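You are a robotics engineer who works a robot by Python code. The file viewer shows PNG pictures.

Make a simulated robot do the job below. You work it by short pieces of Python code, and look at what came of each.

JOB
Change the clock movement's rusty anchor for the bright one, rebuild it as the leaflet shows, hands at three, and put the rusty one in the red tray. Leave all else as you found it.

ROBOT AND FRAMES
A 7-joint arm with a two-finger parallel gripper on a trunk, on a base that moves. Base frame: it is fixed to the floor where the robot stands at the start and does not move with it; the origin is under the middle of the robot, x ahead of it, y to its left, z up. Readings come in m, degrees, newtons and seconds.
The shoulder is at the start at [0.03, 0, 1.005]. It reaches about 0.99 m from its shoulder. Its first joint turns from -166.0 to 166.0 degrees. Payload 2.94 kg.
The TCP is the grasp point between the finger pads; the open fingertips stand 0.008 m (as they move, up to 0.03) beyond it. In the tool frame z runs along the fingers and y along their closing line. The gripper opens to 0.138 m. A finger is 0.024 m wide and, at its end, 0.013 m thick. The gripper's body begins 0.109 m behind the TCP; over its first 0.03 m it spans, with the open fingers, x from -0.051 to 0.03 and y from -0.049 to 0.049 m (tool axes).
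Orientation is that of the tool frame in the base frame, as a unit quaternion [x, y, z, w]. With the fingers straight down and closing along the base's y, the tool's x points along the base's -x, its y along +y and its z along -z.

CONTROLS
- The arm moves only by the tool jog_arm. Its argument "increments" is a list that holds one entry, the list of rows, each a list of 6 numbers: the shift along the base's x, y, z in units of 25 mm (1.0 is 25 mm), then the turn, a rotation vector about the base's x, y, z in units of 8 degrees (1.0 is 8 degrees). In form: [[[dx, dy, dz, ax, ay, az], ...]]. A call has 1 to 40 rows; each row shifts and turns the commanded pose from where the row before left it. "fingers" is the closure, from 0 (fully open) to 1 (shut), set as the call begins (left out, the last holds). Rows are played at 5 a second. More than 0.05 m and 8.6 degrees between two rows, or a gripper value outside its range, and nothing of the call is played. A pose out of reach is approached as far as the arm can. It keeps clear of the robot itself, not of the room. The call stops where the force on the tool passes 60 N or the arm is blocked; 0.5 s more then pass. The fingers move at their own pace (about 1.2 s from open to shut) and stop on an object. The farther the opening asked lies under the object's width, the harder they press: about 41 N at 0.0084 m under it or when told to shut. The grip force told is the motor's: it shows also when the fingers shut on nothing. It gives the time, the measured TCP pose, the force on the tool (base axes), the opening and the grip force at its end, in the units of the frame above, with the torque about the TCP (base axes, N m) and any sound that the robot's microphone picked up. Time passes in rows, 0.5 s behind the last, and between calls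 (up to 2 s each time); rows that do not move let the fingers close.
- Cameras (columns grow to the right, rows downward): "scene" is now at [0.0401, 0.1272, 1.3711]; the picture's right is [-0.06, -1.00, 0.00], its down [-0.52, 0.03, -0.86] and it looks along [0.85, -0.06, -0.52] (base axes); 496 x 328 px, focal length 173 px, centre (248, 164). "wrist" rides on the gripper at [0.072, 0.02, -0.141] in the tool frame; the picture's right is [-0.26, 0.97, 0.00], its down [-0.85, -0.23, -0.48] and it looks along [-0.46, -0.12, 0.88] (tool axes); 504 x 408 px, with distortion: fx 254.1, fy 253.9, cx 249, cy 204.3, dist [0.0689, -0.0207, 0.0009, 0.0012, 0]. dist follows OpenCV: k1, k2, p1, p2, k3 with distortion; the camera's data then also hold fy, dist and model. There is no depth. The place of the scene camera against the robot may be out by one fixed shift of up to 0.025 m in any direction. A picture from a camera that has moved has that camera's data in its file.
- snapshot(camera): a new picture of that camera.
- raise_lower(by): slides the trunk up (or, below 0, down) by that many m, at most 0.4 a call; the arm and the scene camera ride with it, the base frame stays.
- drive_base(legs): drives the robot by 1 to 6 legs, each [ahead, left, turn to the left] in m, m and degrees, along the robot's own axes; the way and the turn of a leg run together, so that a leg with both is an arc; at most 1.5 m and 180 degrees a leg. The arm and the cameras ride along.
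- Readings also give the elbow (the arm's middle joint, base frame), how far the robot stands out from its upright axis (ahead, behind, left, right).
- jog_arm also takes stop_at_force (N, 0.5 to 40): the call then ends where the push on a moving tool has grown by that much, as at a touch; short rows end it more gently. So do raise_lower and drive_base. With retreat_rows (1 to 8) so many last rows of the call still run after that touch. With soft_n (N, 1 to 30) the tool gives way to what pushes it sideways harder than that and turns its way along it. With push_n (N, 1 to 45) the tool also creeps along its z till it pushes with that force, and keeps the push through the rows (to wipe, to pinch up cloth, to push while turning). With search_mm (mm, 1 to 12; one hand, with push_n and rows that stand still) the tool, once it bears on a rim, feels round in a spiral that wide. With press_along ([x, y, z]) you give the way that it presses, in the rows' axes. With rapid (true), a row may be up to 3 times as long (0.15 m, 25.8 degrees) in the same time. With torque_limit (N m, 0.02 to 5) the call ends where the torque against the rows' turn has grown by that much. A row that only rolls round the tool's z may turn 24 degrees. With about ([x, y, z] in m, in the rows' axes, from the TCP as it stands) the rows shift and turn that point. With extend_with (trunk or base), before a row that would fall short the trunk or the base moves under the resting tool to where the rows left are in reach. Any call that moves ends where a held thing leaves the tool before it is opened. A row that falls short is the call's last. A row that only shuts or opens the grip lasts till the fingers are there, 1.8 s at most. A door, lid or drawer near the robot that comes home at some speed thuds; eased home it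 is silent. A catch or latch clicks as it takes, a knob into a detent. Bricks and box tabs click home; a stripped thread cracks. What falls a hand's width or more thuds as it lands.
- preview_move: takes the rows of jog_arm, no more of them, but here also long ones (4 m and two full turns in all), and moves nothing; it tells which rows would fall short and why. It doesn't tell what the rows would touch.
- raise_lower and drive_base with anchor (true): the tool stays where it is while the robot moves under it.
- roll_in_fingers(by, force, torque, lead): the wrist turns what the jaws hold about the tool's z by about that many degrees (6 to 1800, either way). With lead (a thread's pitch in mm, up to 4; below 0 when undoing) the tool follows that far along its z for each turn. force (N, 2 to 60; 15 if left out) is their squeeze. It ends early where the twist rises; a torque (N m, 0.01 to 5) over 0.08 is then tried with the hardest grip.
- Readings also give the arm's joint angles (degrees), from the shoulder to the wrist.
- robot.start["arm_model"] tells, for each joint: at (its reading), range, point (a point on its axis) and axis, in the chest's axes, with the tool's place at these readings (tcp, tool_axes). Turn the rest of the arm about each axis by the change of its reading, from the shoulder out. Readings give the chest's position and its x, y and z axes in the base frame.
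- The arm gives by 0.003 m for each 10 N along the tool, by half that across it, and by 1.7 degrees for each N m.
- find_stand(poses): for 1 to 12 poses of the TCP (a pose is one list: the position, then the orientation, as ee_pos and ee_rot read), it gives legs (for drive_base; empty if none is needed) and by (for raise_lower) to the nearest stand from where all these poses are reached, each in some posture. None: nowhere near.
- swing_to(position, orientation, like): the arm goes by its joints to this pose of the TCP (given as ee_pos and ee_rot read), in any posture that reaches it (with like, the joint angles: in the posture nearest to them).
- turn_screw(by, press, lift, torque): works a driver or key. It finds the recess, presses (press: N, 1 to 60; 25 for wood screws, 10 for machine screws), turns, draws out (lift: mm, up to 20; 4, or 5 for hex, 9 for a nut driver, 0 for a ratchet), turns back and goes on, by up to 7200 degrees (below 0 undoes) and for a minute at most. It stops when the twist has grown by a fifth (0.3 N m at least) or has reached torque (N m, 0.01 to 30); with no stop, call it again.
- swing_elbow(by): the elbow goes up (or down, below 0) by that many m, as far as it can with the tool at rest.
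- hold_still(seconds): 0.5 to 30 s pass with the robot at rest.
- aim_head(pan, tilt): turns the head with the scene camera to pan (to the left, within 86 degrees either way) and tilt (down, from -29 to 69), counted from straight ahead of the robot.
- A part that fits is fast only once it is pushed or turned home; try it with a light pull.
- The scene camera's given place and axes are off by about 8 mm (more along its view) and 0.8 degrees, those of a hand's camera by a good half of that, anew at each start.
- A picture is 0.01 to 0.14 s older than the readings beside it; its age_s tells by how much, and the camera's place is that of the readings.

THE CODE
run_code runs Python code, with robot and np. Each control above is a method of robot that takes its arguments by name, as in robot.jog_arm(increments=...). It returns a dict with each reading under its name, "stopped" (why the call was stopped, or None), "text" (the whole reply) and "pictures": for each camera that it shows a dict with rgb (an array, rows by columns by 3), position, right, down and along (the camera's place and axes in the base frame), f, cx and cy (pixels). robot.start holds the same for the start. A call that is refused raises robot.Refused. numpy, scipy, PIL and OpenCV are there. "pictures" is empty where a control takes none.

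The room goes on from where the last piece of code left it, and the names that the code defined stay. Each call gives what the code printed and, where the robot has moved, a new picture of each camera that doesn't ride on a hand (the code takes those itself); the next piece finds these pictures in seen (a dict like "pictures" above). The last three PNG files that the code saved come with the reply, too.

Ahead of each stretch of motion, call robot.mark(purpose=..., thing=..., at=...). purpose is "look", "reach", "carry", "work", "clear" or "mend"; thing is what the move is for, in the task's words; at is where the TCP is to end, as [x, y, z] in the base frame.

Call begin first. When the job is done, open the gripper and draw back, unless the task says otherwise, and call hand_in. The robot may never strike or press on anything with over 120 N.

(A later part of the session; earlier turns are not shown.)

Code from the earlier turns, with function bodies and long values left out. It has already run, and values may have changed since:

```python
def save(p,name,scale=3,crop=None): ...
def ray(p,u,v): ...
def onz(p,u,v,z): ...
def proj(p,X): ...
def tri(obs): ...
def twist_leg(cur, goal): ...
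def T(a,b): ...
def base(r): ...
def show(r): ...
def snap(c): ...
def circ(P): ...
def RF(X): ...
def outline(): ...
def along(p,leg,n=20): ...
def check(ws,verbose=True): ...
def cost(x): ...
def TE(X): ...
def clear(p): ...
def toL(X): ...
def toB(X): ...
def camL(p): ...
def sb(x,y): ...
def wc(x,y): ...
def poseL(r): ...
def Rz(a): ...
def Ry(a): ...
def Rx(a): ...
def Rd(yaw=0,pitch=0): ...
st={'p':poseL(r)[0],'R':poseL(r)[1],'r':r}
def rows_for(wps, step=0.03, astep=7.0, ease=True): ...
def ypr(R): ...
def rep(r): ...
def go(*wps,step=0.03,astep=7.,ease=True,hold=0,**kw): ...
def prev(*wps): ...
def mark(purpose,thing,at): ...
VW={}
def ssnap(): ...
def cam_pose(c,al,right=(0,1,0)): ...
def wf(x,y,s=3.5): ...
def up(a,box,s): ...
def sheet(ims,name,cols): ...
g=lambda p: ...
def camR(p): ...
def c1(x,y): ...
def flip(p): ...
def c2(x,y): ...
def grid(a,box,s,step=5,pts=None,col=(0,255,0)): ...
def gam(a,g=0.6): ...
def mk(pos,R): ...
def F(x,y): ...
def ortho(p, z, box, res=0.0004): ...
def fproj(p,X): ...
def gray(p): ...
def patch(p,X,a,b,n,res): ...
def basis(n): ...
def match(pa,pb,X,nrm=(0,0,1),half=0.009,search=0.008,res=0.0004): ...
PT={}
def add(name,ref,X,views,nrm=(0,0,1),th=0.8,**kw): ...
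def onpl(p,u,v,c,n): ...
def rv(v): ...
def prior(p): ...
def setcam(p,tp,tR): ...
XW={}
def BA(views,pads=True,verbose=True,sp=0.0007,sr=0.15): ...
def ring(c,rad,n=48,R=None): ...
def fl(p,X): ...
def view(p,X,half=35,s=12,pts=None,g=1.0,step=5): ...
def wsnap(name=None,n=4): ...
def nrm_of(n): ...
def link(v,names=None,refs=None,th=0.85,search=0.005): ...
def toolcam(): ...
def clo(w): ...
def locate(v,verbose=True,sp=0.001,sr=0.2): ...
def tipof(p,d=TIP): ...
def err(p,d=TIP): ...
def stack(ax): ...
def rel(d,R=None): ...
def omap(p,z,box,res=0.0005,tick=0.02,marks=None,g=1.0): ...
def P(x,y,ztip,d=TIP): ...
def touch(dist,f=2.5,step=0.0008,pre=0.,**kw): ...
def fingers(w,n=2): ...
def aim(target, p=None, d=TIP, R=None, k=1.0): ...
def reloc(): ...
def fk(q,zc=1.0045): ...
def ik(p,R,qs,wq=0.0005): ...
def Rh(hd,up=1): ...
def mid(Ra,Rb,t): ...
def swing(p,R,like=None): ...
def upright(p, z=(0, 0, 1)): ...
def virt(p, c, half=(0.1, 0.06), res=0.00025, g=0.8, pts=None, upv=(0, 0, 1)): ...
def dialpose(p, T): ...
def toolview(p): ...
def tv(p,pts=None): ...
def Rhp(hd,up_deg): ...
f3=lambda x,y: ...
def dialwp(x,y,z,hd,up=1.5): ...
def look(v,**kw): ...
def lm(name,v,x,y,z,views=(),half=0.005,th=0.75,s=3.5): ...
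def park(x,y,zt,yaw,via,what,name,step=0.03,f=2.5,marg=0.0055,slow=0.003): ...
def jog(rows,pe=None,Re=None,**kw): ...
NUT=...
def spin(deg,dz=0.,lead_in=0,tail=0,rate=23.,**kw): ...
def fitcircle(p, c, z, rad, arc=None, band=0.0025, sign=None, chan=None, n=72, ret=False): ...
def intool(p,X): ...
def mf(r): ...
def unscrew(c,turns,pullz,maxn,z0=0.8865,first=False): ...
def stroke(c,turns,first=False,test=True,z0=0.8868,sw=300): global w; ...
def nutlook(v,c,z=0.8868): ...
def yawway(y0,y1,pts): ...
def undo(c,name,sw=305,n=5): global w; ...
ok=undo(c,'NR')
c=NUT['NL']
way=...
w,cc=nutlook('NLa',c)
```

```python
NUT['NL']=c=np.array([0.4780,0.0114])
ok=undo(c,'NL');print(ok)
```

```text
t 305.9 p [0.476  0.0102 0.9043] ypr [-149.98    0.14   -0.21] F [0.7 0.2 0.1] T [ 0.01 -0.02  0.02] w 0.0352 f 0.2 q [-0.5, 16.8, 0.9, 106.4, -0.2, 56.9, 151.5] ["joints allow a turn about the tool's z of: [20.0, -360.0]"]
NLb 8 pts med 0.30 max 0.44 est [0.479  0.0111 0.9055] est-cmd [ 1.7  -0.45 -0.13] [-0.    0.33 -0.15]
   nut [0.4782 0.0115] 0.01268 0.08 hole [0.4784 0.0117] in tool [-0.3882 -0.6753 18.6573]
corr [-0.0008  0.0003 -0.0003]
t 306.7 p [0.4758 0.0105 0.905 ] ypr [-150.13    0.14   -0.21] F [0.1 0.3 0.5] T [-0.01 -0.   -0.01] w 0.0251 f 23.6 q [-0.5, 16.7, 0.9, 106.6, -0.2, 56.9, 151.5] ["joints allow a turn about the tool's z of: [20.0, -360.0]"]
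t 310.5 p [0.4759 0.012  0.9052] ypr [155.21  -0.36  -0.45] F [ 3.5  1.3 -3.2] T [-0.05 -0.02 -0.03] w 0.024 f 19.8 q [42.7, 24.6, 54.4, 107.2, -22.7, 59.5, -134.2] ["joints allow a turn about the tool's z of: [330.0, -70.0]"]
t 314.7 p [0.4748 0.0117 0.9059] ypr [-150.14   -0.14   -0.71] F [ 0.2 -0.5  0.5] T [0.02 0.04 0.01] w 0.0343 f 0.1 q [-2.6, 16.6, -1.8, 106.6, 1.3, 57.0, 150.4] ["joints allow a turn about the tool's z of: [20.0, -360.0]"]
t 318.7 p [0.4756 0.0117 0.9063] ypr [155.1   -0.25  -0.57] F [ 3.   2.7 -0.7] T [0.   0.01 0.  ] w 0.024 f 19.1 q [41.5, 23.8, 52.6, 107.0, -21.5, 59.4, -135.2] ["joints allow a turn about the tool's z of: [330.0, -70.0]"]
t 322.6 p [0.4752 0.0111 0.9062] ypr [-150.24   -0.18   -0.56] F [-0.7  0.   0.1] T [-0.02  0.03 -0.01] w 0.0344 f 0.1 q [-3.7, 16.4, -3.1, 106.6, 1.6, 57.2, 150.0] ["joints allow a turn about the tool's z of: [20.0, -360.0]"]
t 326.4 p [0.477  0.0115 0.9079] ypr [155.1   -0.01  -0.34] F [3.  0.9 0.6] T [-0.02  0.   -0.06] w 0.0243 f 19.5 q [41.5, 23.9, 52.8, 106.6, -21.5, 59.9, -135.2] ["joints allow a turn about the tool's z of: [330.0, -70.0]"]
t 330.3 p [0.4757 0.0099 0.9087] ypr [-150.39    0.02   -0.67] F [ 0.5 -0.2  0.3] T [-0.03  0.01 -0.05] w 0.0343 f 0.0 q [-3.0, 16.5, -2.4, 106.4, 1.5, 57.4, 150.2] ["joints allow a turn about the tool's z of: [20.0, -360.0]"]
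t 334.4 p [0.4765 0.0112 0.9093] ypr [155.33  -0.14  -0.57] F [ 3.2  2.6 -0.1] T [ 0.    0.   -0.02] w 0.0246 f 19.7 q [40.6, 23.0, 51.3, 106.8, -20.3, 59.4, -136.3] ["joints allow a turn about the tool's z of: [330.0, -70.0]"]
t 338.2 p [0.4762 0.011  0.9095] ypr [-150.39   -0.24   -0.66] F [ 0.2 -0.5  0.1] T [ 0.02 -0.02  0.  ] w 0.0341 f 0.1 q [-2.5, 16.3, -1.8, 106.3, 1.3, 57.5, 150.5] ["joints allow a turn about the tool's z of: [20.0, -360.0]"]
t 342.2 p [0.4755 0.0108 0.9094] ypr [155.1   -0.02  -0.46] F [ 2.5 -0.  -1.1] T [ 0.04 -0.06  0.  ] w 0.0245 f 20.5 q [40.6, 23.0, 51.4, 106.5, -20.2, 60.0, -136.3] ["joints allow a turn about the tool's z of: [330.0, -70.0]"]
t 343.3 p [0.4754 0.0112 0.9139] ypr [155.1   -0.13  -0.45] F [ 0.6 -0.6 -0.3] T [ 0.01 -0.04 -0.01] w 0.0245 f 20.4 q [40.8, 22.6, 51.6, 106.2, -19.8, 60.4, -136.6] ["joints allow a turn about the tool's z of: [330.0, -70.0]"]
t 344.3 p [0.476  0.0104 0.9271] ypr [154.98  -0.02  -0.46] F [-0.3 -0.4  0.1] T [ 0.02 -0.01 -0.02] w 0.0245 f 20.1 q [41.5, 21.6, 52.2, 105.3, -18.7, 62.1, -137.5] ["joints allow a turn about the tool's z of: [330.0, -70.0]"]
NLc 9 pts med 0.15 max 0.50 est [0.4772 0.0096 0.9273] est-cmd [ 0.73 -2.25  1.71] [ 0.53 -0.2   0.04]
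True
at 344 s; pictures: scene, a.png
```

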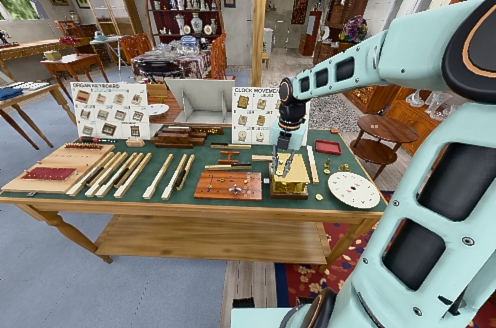

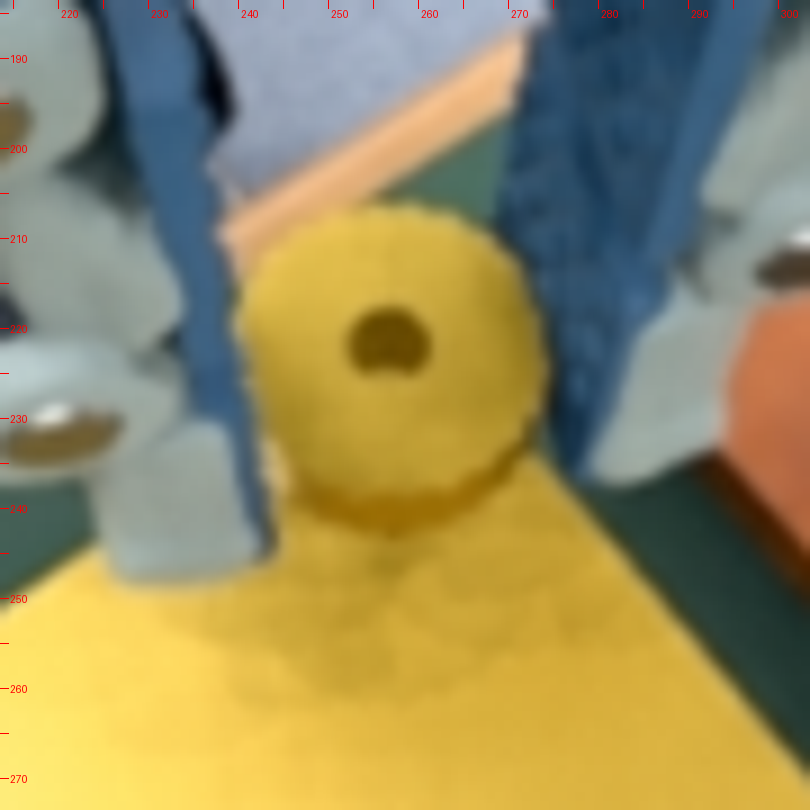

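```python
w=park(0.497,0.097,0.7985,90,[(P(0.482,0.035,0.91),Rd(140)),(P(0.495,0.09,0.89),Rd(105)),(P(0.497,0.097,0.865),Rd(90))],'the near left nut to the board','NLp',marg=0.006,slow=0.004)
mark('clear','the near left nut',P(0.497,0.097,0.84))
r=fingers(0.035,1);w=look('NLpc');save(flip(w),'b.png',2)
c=NUT['FL']
mark('reach','the far left plate nut',P(*c,0.8775))
way=[(P(0.497,0.097,0.865),Rd(90)),(P(0.51,0.09,0.91),Rd(60)),(P(0.56,0.07,0.92),Rd(-20)),(P(0.61,0.03,0.92),Rd(-110)),(P(*c,0.903),Rd(-150))]
r=go(*way,step=0.03,astep=8.4,hold=1)
w,cc=nutlook('FLa',c)
view(w,[*c,0.8868],45,9,[ring([*cc,0.8868],0.0128,30)]).save('a.png')
```

```text
t 347.5 p [0.4961 0.0949 0.8346] ypr [90.02 -0.08 -0.31] F [0.7 0.3 0.1] T [-0.02 -0.02 -0.01] w 0.0245 f 20.4 q [14.8, 30.3, 33.8, 105.2, -21.4, 50.7, -61.0] ["joints allow a turn about the tool's z of: [300.0, -140.0]"]
NLpa 3 pts med 0.05 max 0.12 est [0.4967 0.0949 0.834 ] est-cmd [-0.29 -2.11  1.54] [-0.03 -0.27  0.1 ]
above by 0.007542012118538666
t 349.9 p [0.4961 0.0963 0.8255] ypr [90.12 -0.08 -0.31] F [-0.4 -0.3  0.7] T [ 0.01 -0.02  0.01] w 0.0245 f 20.0 q [14.5, 31.0, 33.3, 105.5, -22.0, 49.7, -60.7] ["joints allow a turn about the tool's z of: [300.0, -140.0]", "stopped in row 9: the force on the tool changed by as much as was asked; the commanded pose now lies on the row's line, as far along as the tool got"]
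NLpb 3 pts med 0.06 max 0.09 est [0.497  0.0948 0.8263] est-cmd [-0.02 -2.23  0.84] [-0.02 -0.31  0.12]
tip [0.4971 0.0948 0.7983]
t 350.4 p [0.496  0.0962 0.8254] ypr [90.12 -0.08 -0.31] F [0.2 0.9 0.6] T [ 0.04 -0.02  0.02] w 0.0359 f 0.0 q [14.5, 31.0, 33.3, 105.5, -22.0, 49.7, -60.7] ['mean force: [-0.08, -0.43, -0.24]', "joints allow a turn about the tool's z of: [300.0, -140.0]"]
NLpc 4 pts med 0.07 max 0.16 est [0.4969 0.0947 0.8263] est-cmd [-0.08 -2.25  0.75] [-0.01 -0.35  0.18]
t 357.3 p [0.6209 0.0042 0.9308] ypr [-150.14   -0.18   -0.56] F [ 0.5 -0.6 -0.3] T [ 0.03 -0.01  0.01] w 0.0359 f 0.1 q [-7.7, 38.2, -13.2, 68.8, 8.9, 74.1, 145.0] ["joints allow a turn about the tool's z of: [30.0, -350.0]"]
FLa 9 pts med 0.22 max 1.06 est [0.6222 0.0033 0.932 ] est-cmd [ 0.19 -1.34  1.  ] [ 0.4   0.03 -0.27]
   nut [0.621  0.0048] 0.01275 0.05 hole [0.6213 0.0049] in tool [-0.4046 -1.6137 45.2124]
at 357 s; pictures: scene, b.png, a.png
```

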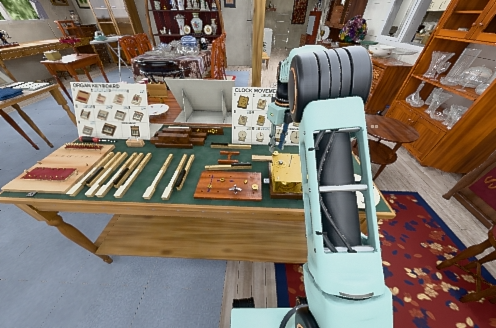

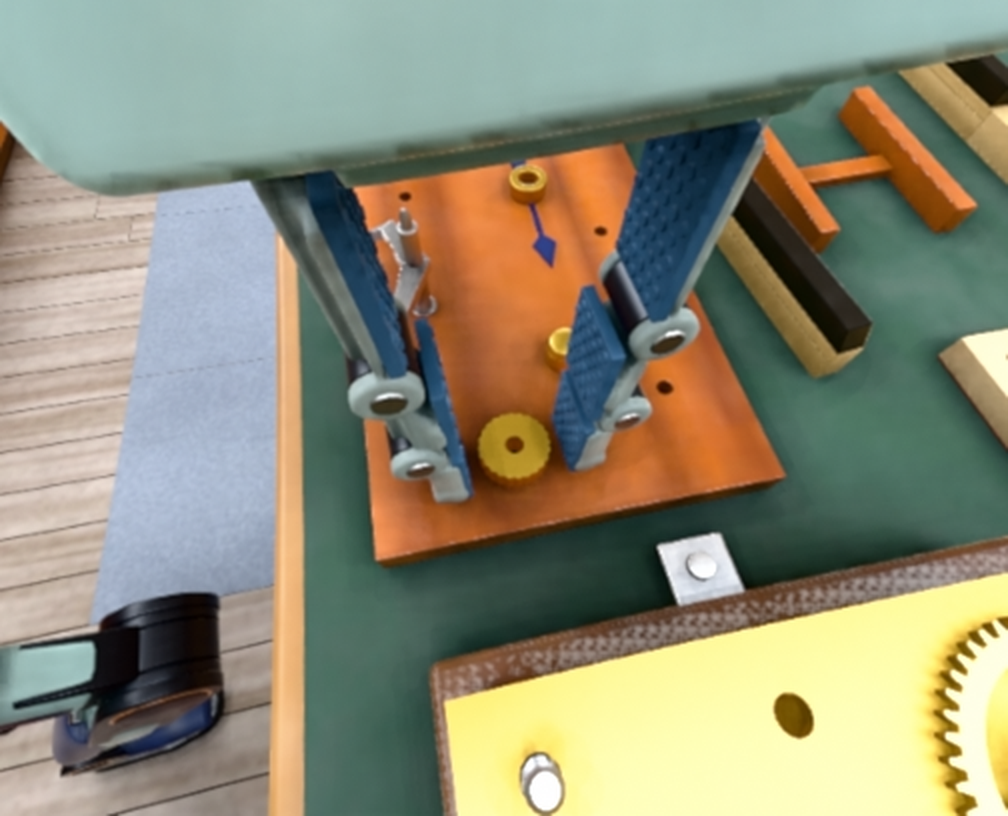

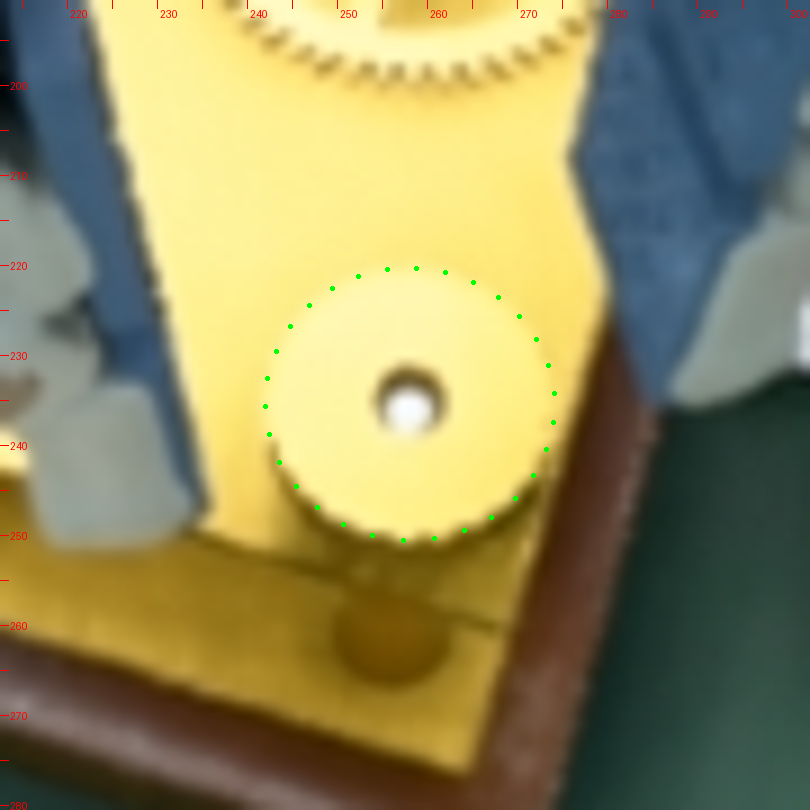

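```python
NUT['FL']=c=np.array([0.6214,0.0047])
ok=undo(c,'FL');print(ok)
```

```text
t 358.3 p [0.6218 0.0041 0.9043] ypr [-150.13   -0.08   -0.61] F [ 0.   0.4 -0.3] T [-0.03 -0.03  0.  ] w 0.0347 f 0.0 q [-7.9, 39.3, -13.1, 71.4, 9.2, 70.5, 144.8] ["joints allow a turn about the tool's z of: [30.0, -350.0]"]
FLb 9 pts med 0.30 max 1.32 est [0.6222 0.0041 0.9048] est-cmd [ 0.95 -1.47  0.43] [ 0.44  0.09 -0.3 ]
   nut [0.6211 0.0046] 0.01264 0.07 hole [0.6213 0.0046] in tool [-0.8103 -0.8607 18.0312]
corr [-0.0008  0.0003  0.0004]
t 359.0 p [0.6214 0.0045 0.9044] ypr [-150.24   -0.28   -0.5 ] F [1.8 1.  0.1] T [ 0.01 -0.04 -0.04] w 0.0251 f 23.4 q [-8.0, 39.1, -13.1, 71.8, 9.3, 70.2, 144.8] ["joints allow a turn about the tool's z of: [30.0, -350.0]"]
t 362.9 p [0.6196 0.0041 0.9045] ypr [155.21  -0.02  -0.46] F [ 1.3  1.8 -2.5] T [ 0.01 -0.04  0.03] w 0.0244 f 21.2 q [28.0, 47.4, 51.1, 72.4, -35.8, 76.0, -133.5] ["joints allow a turn about the tool's z of: [340.0, -50.0]"]
t 367.1 p [0.6184 0.0039 0.9058] ypr [-149.98    0.03   -0.41] F [-1.2  0.1 -0.1] T [-0.04  0.02  0.  ] w 0.0342 f 0.0 q [-7.8, 39.0, -12.8, 71.6, 8.9, 70.6, 144.9] ["joints allow a turn about the tool's z of: [30.0, -350.0]"]
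t 371.4 p [0.6202 0.0054 0.907 ] ypr [155.33  -0.25  -0.56] F [2.5 0.9 0.1] T [0.   0.01 0.  ] w 0.0241 f 20.3 q [27.1, 46.7, 49.3, 71.9, -34.4, 75.6, -134.5] ["joints allow a turn about the tool's z of: [340.0, -50.0]"]
t 375.2 p [0.6197 0.0049 0.9079] ypr [-150.13   -0.12   -0.46] F [ 0.1  0.2 -0.2] T [-0.02 -0.02 -0.01] w 0.0342 f 0.0 q [-8.0, 38.9, -13.2, 71.6, 9.3, 70.6, 144.8] ["joints allow a turn about the tool's z of: [30.0, -350.0]"]
t 379.3 p [0.6212 0.0046 0.9086] ypr [155.44  -0.36  -0.56] F [ 4.4  0.5 -0.2] T [-0.03 -0.05 -0.01] w 0.0238 f 20.2 q [27.6, 46.8, 50.4, 72.1, -35.2, 75.9, -134.1] ["joints allow a turn about the tool's z of: [340.0, -50.0]"]
t 383.5 p [0.6203 0.0043 0.9089] ypr [-150.39   -0.38   -0.44] F [-0.  -0.1  1. ] T [-0.03  0.01  0.  ] w 0.0341 f 0.1 q [-8.2, 38.6, -13.5, 71.5, 9.4, 70.8, 144.9] ["joints allow a turn about the tool's z of: [30.0, -350.0]"]
t 387.5 p [0.6217 0.0037 0.9099] ypr [155.21  -0.24  -0.22] F [ 2.7  0.3 -1.1] T [ 0.01 -0.17 -0.01] w 0.0245 f 19.9 q [27.3, 47.0, 50.4, 71.3, -35.1, 76.8, -134.0] ["joints allow a turn about the tool's z of: [340.0, -50.0]"]
t 391.4 p [0.6197 0.0032 0.91  ] ypr [-150.29   -0.17   -0.3 ] F [-0.  -0.1 -0.1] T [-0.03  0.03  0.03] w 0.0343 f 0.0 q [-7.9, 38.7, -12.9, 71.4, 8.8, 71.0, 145.2] ["joints allow a turn about the tool's z of: [30.0, -350.0]"]
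t 395.4 p [0.6201 0.0039 0.9122] ypr [155.33  -0.47  -0.44] F [ 2.7  1.  -1.4] T [ 0.02 -0.06 -0.01] w 0.0246 f 20.7 q [27.1, 46.2, 49.5, 72.0, -34.4, 75.9, -134.4] ["joints allow a turn about the tool's z of: [340.0, -50.0]"]
t 396.6 p [0.6191 0.0048 0.9132] ypr [155.33  -0.47  -0.44] F [ 2.8  1.1 -2.5] T [ 0.02 -0.11 -0.01] w 0.0246 f 19.9 q [27.1, 46.0, 49.5, 71.8, -34.3, 76.2, -134.5] ["joints allow a turn about the tool's z of: [340.0, -50.0]"]
t 397.6 p [0.6202 0.0053 0.9279] ypr [154.98  -0.35  -0.22] F [ 0.1  0.3 -0.2] T [-0.02  0.    0.03] w 0.0246 f 19.9 q [26.7, 45.5, 49.6, 70.3, -33.6, 78.2, -134.7] ["joints allow a turn about the tool's z of: [340.0, -50.0]"]
FLc 11 pts med 0.25 max 1.63 est [0.6212 0.0044 0.9278] est-cmd [ 0.75 -1.54  2.81] [ 0.27 -0.49 -0.02]
True
at 398 s; pictures: scene, a.png
```

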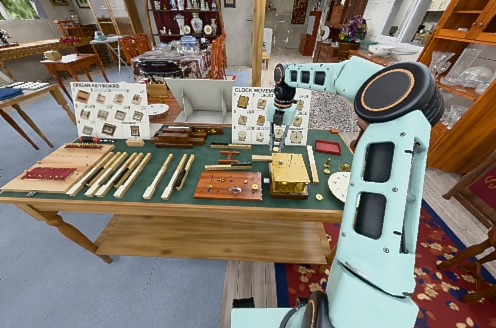

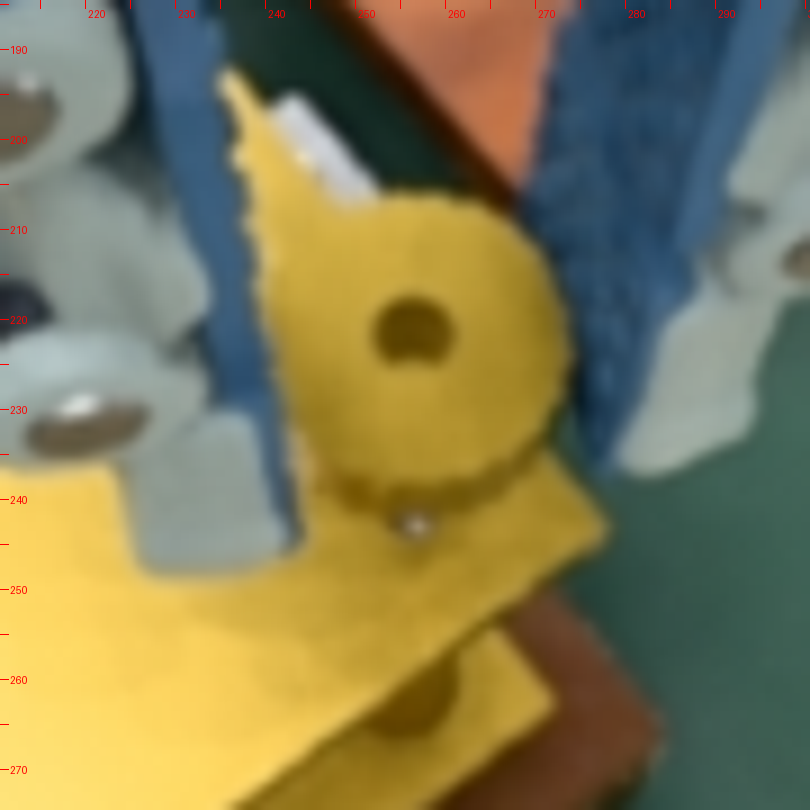

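```python
w=park(0.573,0.095,0.7985,90,[(P(0.612,0.03,0.91),Rd(140)),(P(0.58,0.085,0.895),Rd(105)),(P(0.573,0.095,0.865),Rd(90))],'the far left nut to the board','FLp',marg=0.006,slow=0.004)
mark('clear','the far left nut',P(0.573,0.095,0.84))
r=fingers(0.035,1);w=look('FLpc');save(flip(w),'a.png',3.5)
save(flip(VW['NLpc']),'b.png',3.5)
```

```text
t 400.9 p [0.5718 0.0931 0.8354] ypr [90.12 -0.02 -0.41] F [ 1.4 -0.1 -1.2] T [ 0.04  0.   -0.02] w 0.0246 f 20.6 q [14.1, 41.0, 35.6, 88.0, -26.6, 59.2, -61.7] ["joints allow a turn about the tool's z of: [290.0, -130.0]"]
FLpa 4 pts med 0.18 max 0.20 est [0.5731 0.093  0.8355] est-cmd [ 0.14 -2.03  2.99] [-0.12 -0.34  0.18]
above by 0.008995076712329464
t 403.3 p [0.5713 0.0933 0.8266] ypr [90.12 -0.02 -0.41] F [ 0.7 -0.5  0.6] T [ 0.02 -0.   -0.01] w 0.0246 f 20.2 q [13.9, 41.6, 35.2, 88.3, -26.9, 58.3, -61.5] ["joints allow a turn about the tool's z of: [290.0, -130.0]", "stopped in row 9: the force on the tool changed by as much as was asked; the commanded pose now lies on the row's line, as far along as the tool got"]
FLpb 5 pts med 0.44 max 1.12 est [0.5738 0.0924 0.8274] est-cmd [ 0.79 -2.61  0.79] [-0.17 -0.08  0.35]
tip [0.5738 0.0923 0.7994]
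t 403.9 p [0.5712 0.0934 0.8265] ypr [90.12 -0.02 -0.41] F [ 0.9 -0.6 -0.1] T [-0.02  0.01  0.02] w 0.0353 f 0.0 q [13.9, 41.7, 35.2, 88.3, -26.9, 58.3, -61.5] ['mean force: [-0.27, -0.18, 0.29]', "joints allow a turn about the tool's z of: [290.0, -130.0]"]
FLpc 5 pts med 0.35 max 1.22 est [0.5737 0.0925 0.8273] est-cmd [ 0.7  -2.52  0.7 ] [-0.21 -0.07  0.33]
at 404 s; pictures: scene, a.png, b.png
```

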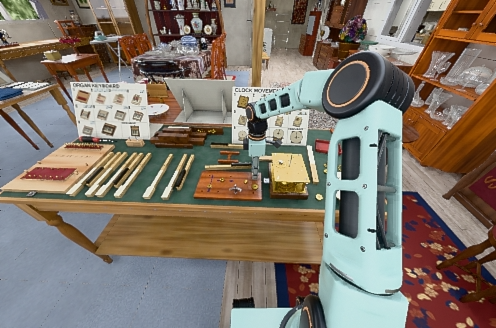

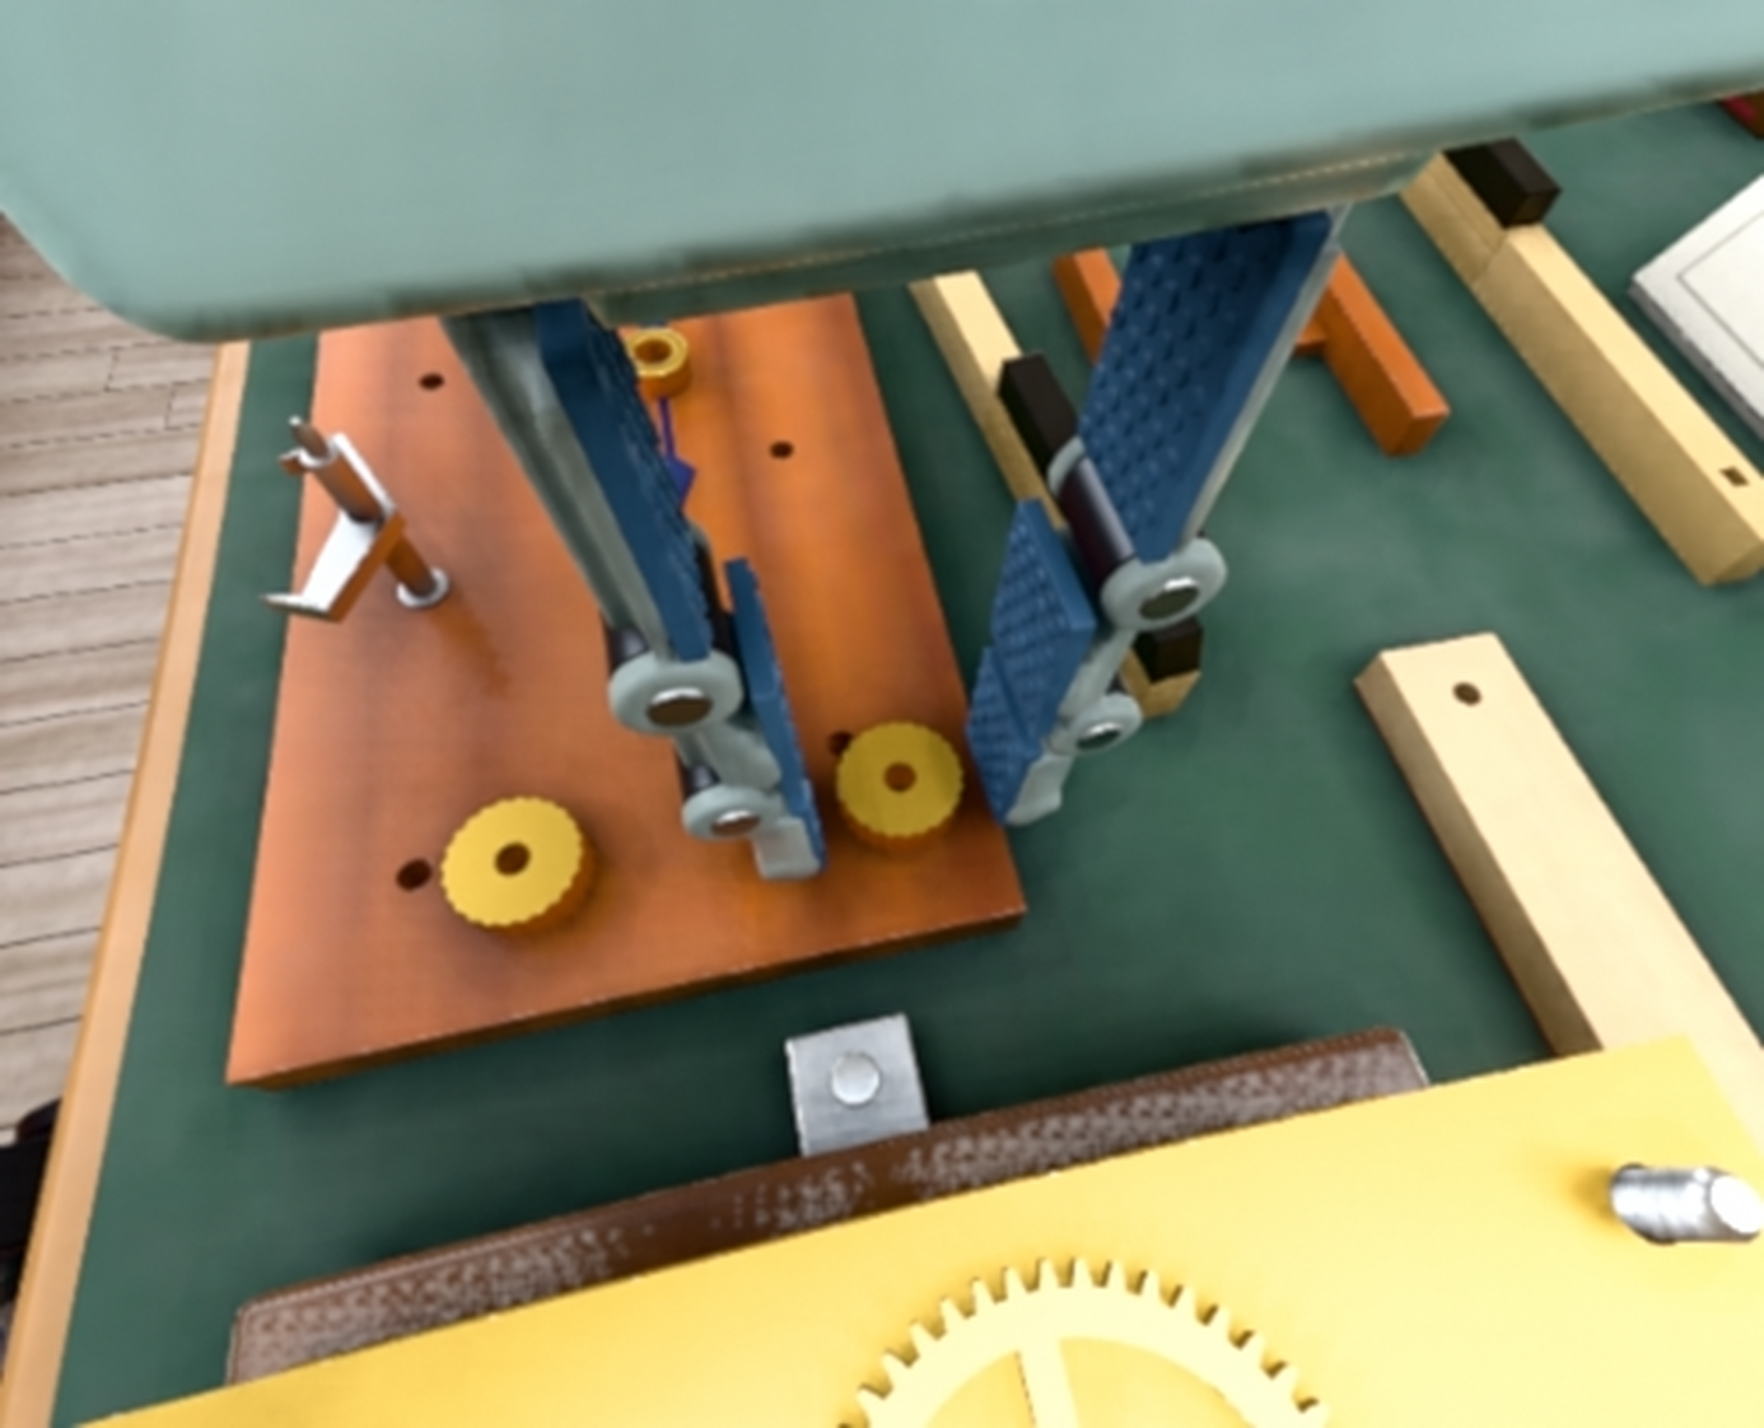

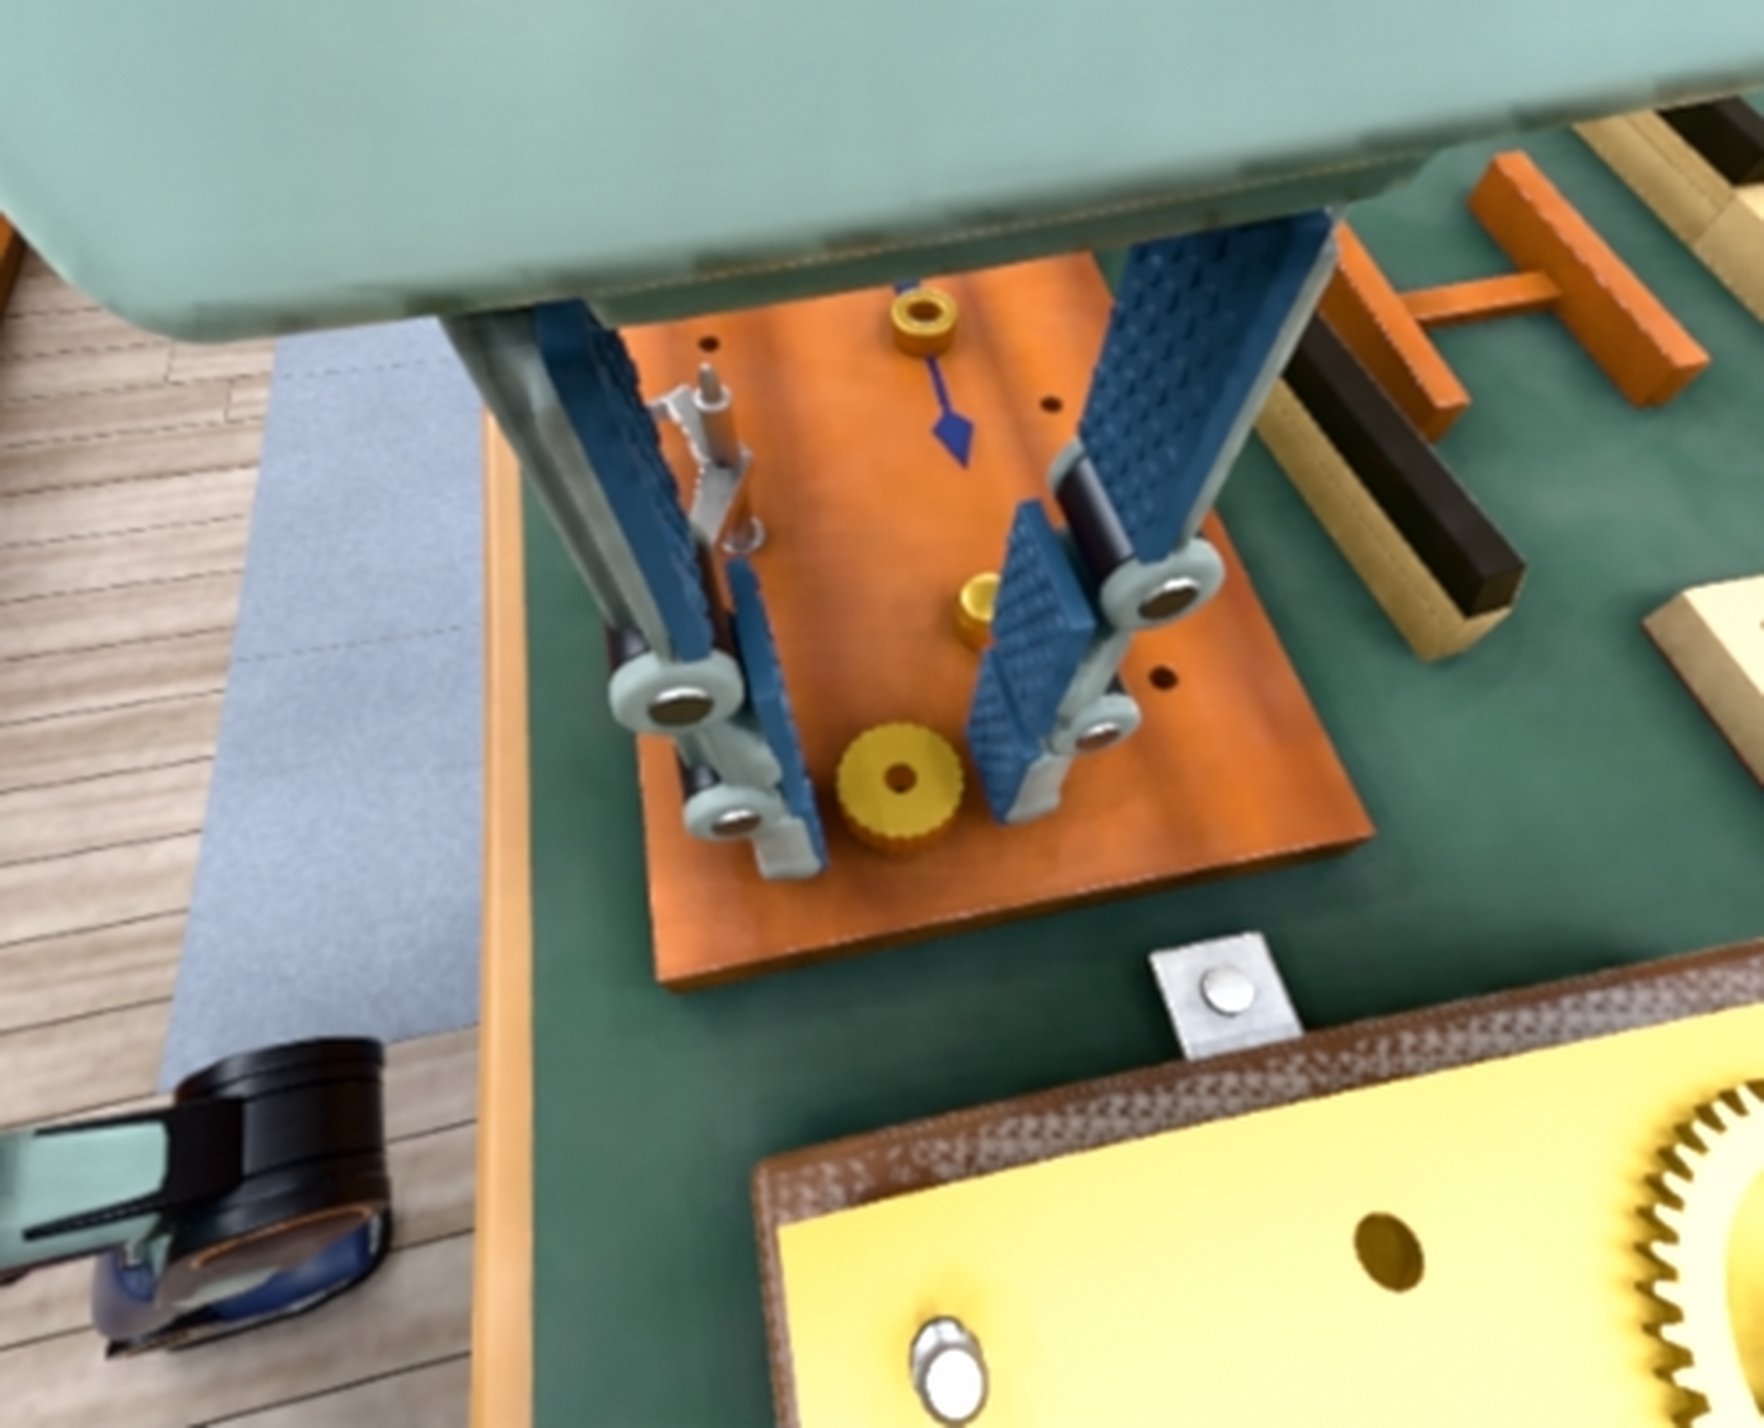

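```python
def T3(name,*obs):
    X,e=tri([(VW[v],*wf(x,y)) for v,x,y in obs]);print(name,X,max(e));return X
PT['h7'].pop('FLpc',None);PT['h7'].pop('FLpb',None);locate('FLpc')
T3('far rail, far right top',('NLpc',1710,360),('FLpc',1449,410),('E0',305,644))
T3('far rail, far left top',('NLpc',1521,151),('HRpb',1687,487),('E0',40,684))
T3('near rail, far right top',('NLpc',1469,401),('HRpb',1672,932),('E0',292,790))
T3('near rail, far left top',('HRpb',1417,535),('FLpc',1107,248))
T3('near rail near left top',('HRpb',1381,541),('B1',268,447))
T3('black key top far right',('NLpc',1526,566),('E0',447,811),('B1',877,381))
T3('black key top far left',('HRpb',1444,795),('FLpc',1043,354),('B1',526,455))
T3('far black top near right',('FLpc',1530,196),('E0',146,555))
T3('anchor tip',('FLpc',297,420),('NLpc',707,366),('HRpb',510,1205),('B1',712,1100),('B5',1630,667))
T3('anchor shoulder',('FLpc',316,452),('NLpc',711,397),('HRpb',532,1206),('B1',726,1106),('B5',1598,693))
T3('anchor collar',('FLpc',422,588),('NLpc',743,536),('HRpb',628,1203))
T3('anchor arm R',('FLpc',332,610),('B1',898,1122),('B5',1672,745))
T3('pallet L tip',('HRpb',448,1090),('B1',628,1286),('B5',1488,858))
T3('pallet R tip',('FLpc',262,599),('B1',885,1214),('HRpb',433,1409))
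omap(VW['E0'],0.798,(0.58,0.86,0.05,0.36),0.0003,0.02).save('a.png')
```

```text
FLpc 4 pts med 0.18 max 0.27 est [0.5731 0.0927 0.8271] est-cmd [ 0.12 -2.34  0.47] [-0.11 -0.34  0.18]
far rail, far right top [0.7464 0.1674 0.796 ] 0.0001
far rail, far left top [0.7505 0.2661 0.7967] 0.0007
near rail, far right top [0.6772 0.1709 0.7948] 0.0006
near rail, far left top [0.6966 0.28   0.7778] 0.0008
near rail near left top [0.6665 0.2662 0.8019] 0.0001
black key top far right [0.6462 0.1097 0.8081] 0.002
black key top far left [0.6413 0.2025 0.8087] 0.0009
far black top near right [0.796  0.2238 0.8114] 0.0011
anchor tip [0.4776 0.175  0.8465] 0.0003
anchor shoulder [0.4773 0.1746 0.839 ] 0.0002
anchor collar [0.4777 0.1747 0.7951] 0.0005
anchor arm R [0.4707 0.1511 0.821 ] 0.0005
pallet L tip [0.4599 0.1944 0.8214] 0.0007
pallet R tip [0.4587 0.1565 0.8216] 0.0004
at 404 s; pictures: a.png
```

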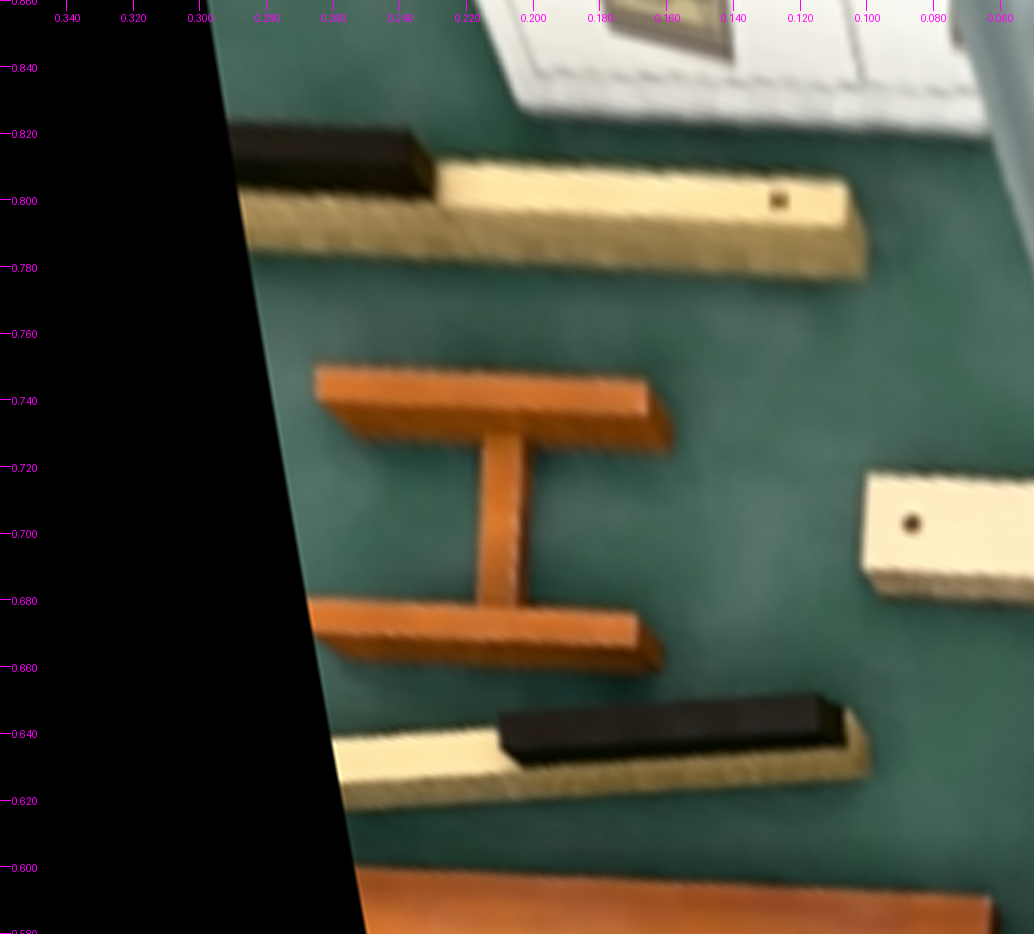

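```python
box=(0.59,0.73,0.08,0.345)
sheet([omap(VW[v],0.7986,box,0.0002,0.01) for v in ('B1','HRpb')],'a.png',1)
sheet([omap(VW[v],0.795,(0.63,0.75,-0.19,0.12),0.00022,0.02) for v in ('C1','C11')],'b.png',1)
print(XW['rail'],XW['rail2'],XW['key'])
```

```text
[0.7058 0.0878 0.7941] [ 0.6931 -0.1366  0.7953] [0.6294 0.3051 0.7975]
at 404 s; pictures: a.png, b.png
```

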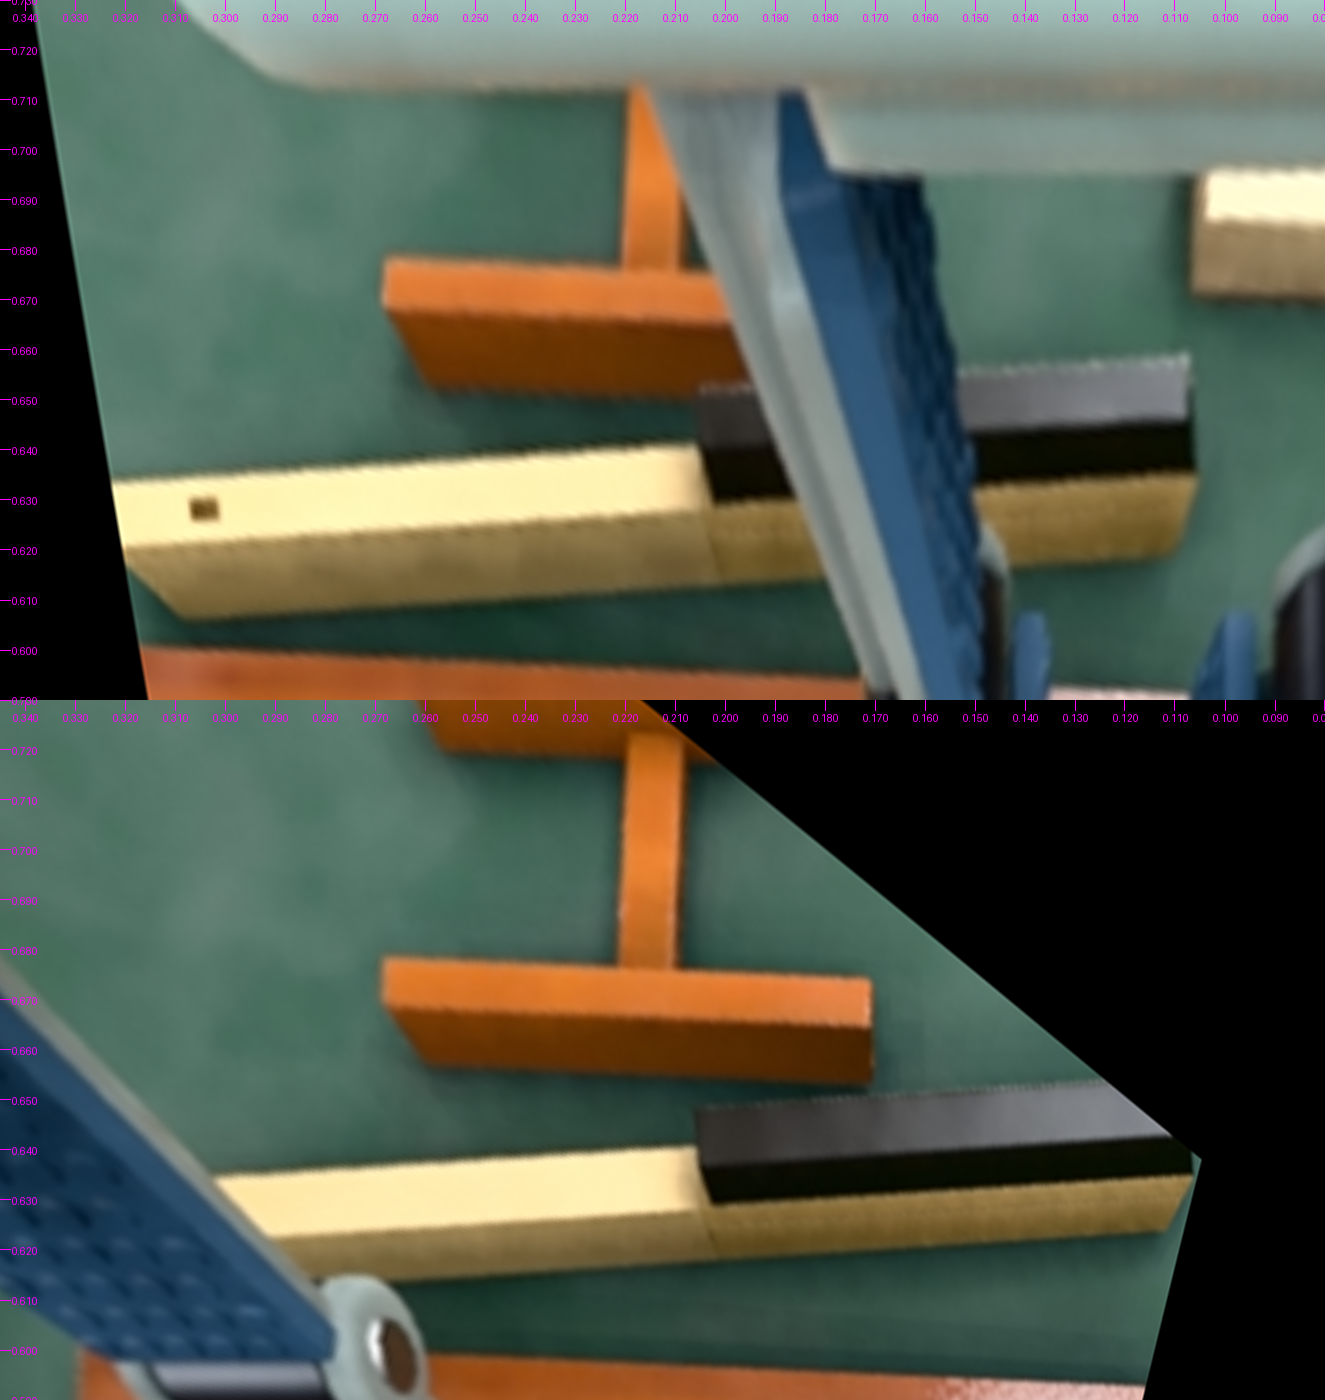

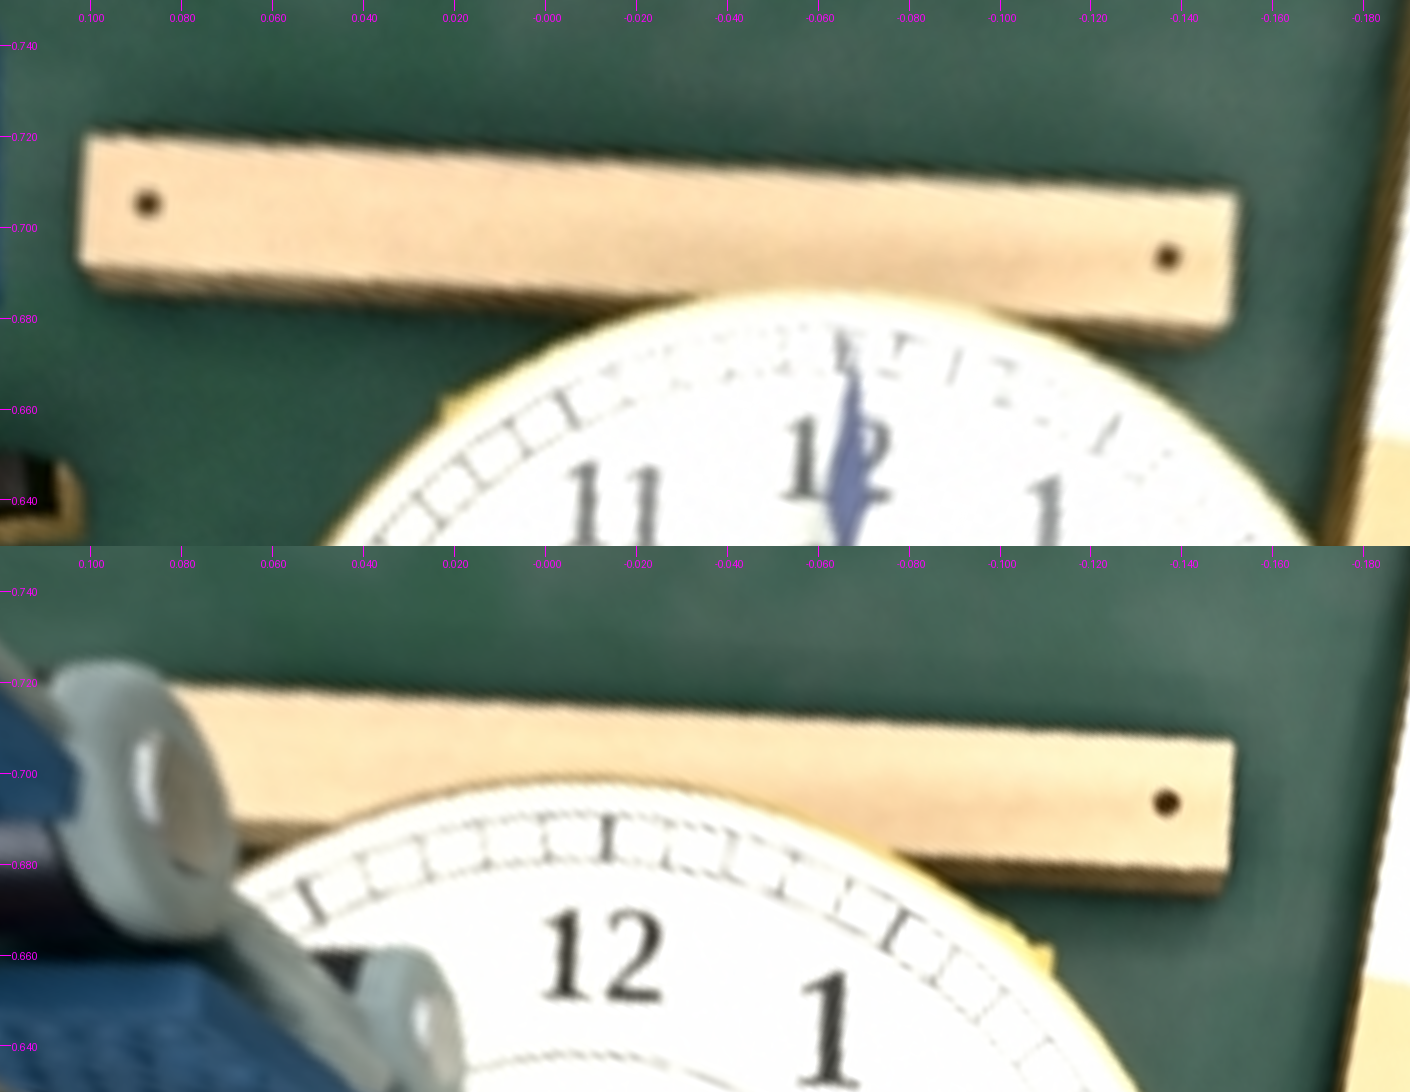

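```python
PYAW=-2.7;RP=Rd(PYAW,10);pc=np.array([0.5474,-0.0439])
mark('reach','the front plate',[*pc,0.875])
way=[(P(0.573,0.095,0.86),Rd(90)),(P(0.568,0.08,0.925),Rd(70,2)),(np.array([0.555,0.02,0.985]),Rd(30,6)),(np.array([0.547,-0.04,0.975]),Rd(2,10)),(np.array([*pc,0.93]),RP)]
r=go(*way[:2],step=0.035,astep=8,ease=False)
r=go(*way[2:],step=0.03,astep=7,hold=1,fingers=0.0)
w=look('G0');save(flip(w),'a.png',3.5)
omap(w,0.8735,(0.445,0.65,-0.13,0.045),0.00016,0.01).save('b.png')
```

```text
t 405.4 p [0.568  0.0786 0.953 ] ypr [69.97  2.24 -0.5 ] F [0.8 0.1 0.4] T [ 0.03 -0.01  0.01] w 0.0355 f 0.0 q [16.4, 31.0, 35.0, 82.2, -16.5, 70.7, -50.3] ["joints allow a turn about the tool's z of: [240.0, -150.0]"]
t 408.6 p [ 0.5451 -0.0459  0.9298] ypr [-2.92  9.86 -0.15] F [-0.5  0.1  0.6] T [0.01 0.02 0.01] w 0.1374 f 0.0 q [20.1, 19.6, 18.3, 99.7, -7.8, 51.9, 3.9] ["joints allow a turn about the tool's z of: [180.0, -220.0]"]
G0 14 pts med 0.15 max 0.56 est [ 0.5458 -0.0461  0.9302] est-cmd [-1.61 -2.15  0.19] [-0.2   0.01 -0.29]
at 409 s; pictures: scene, a.png, b.png
```

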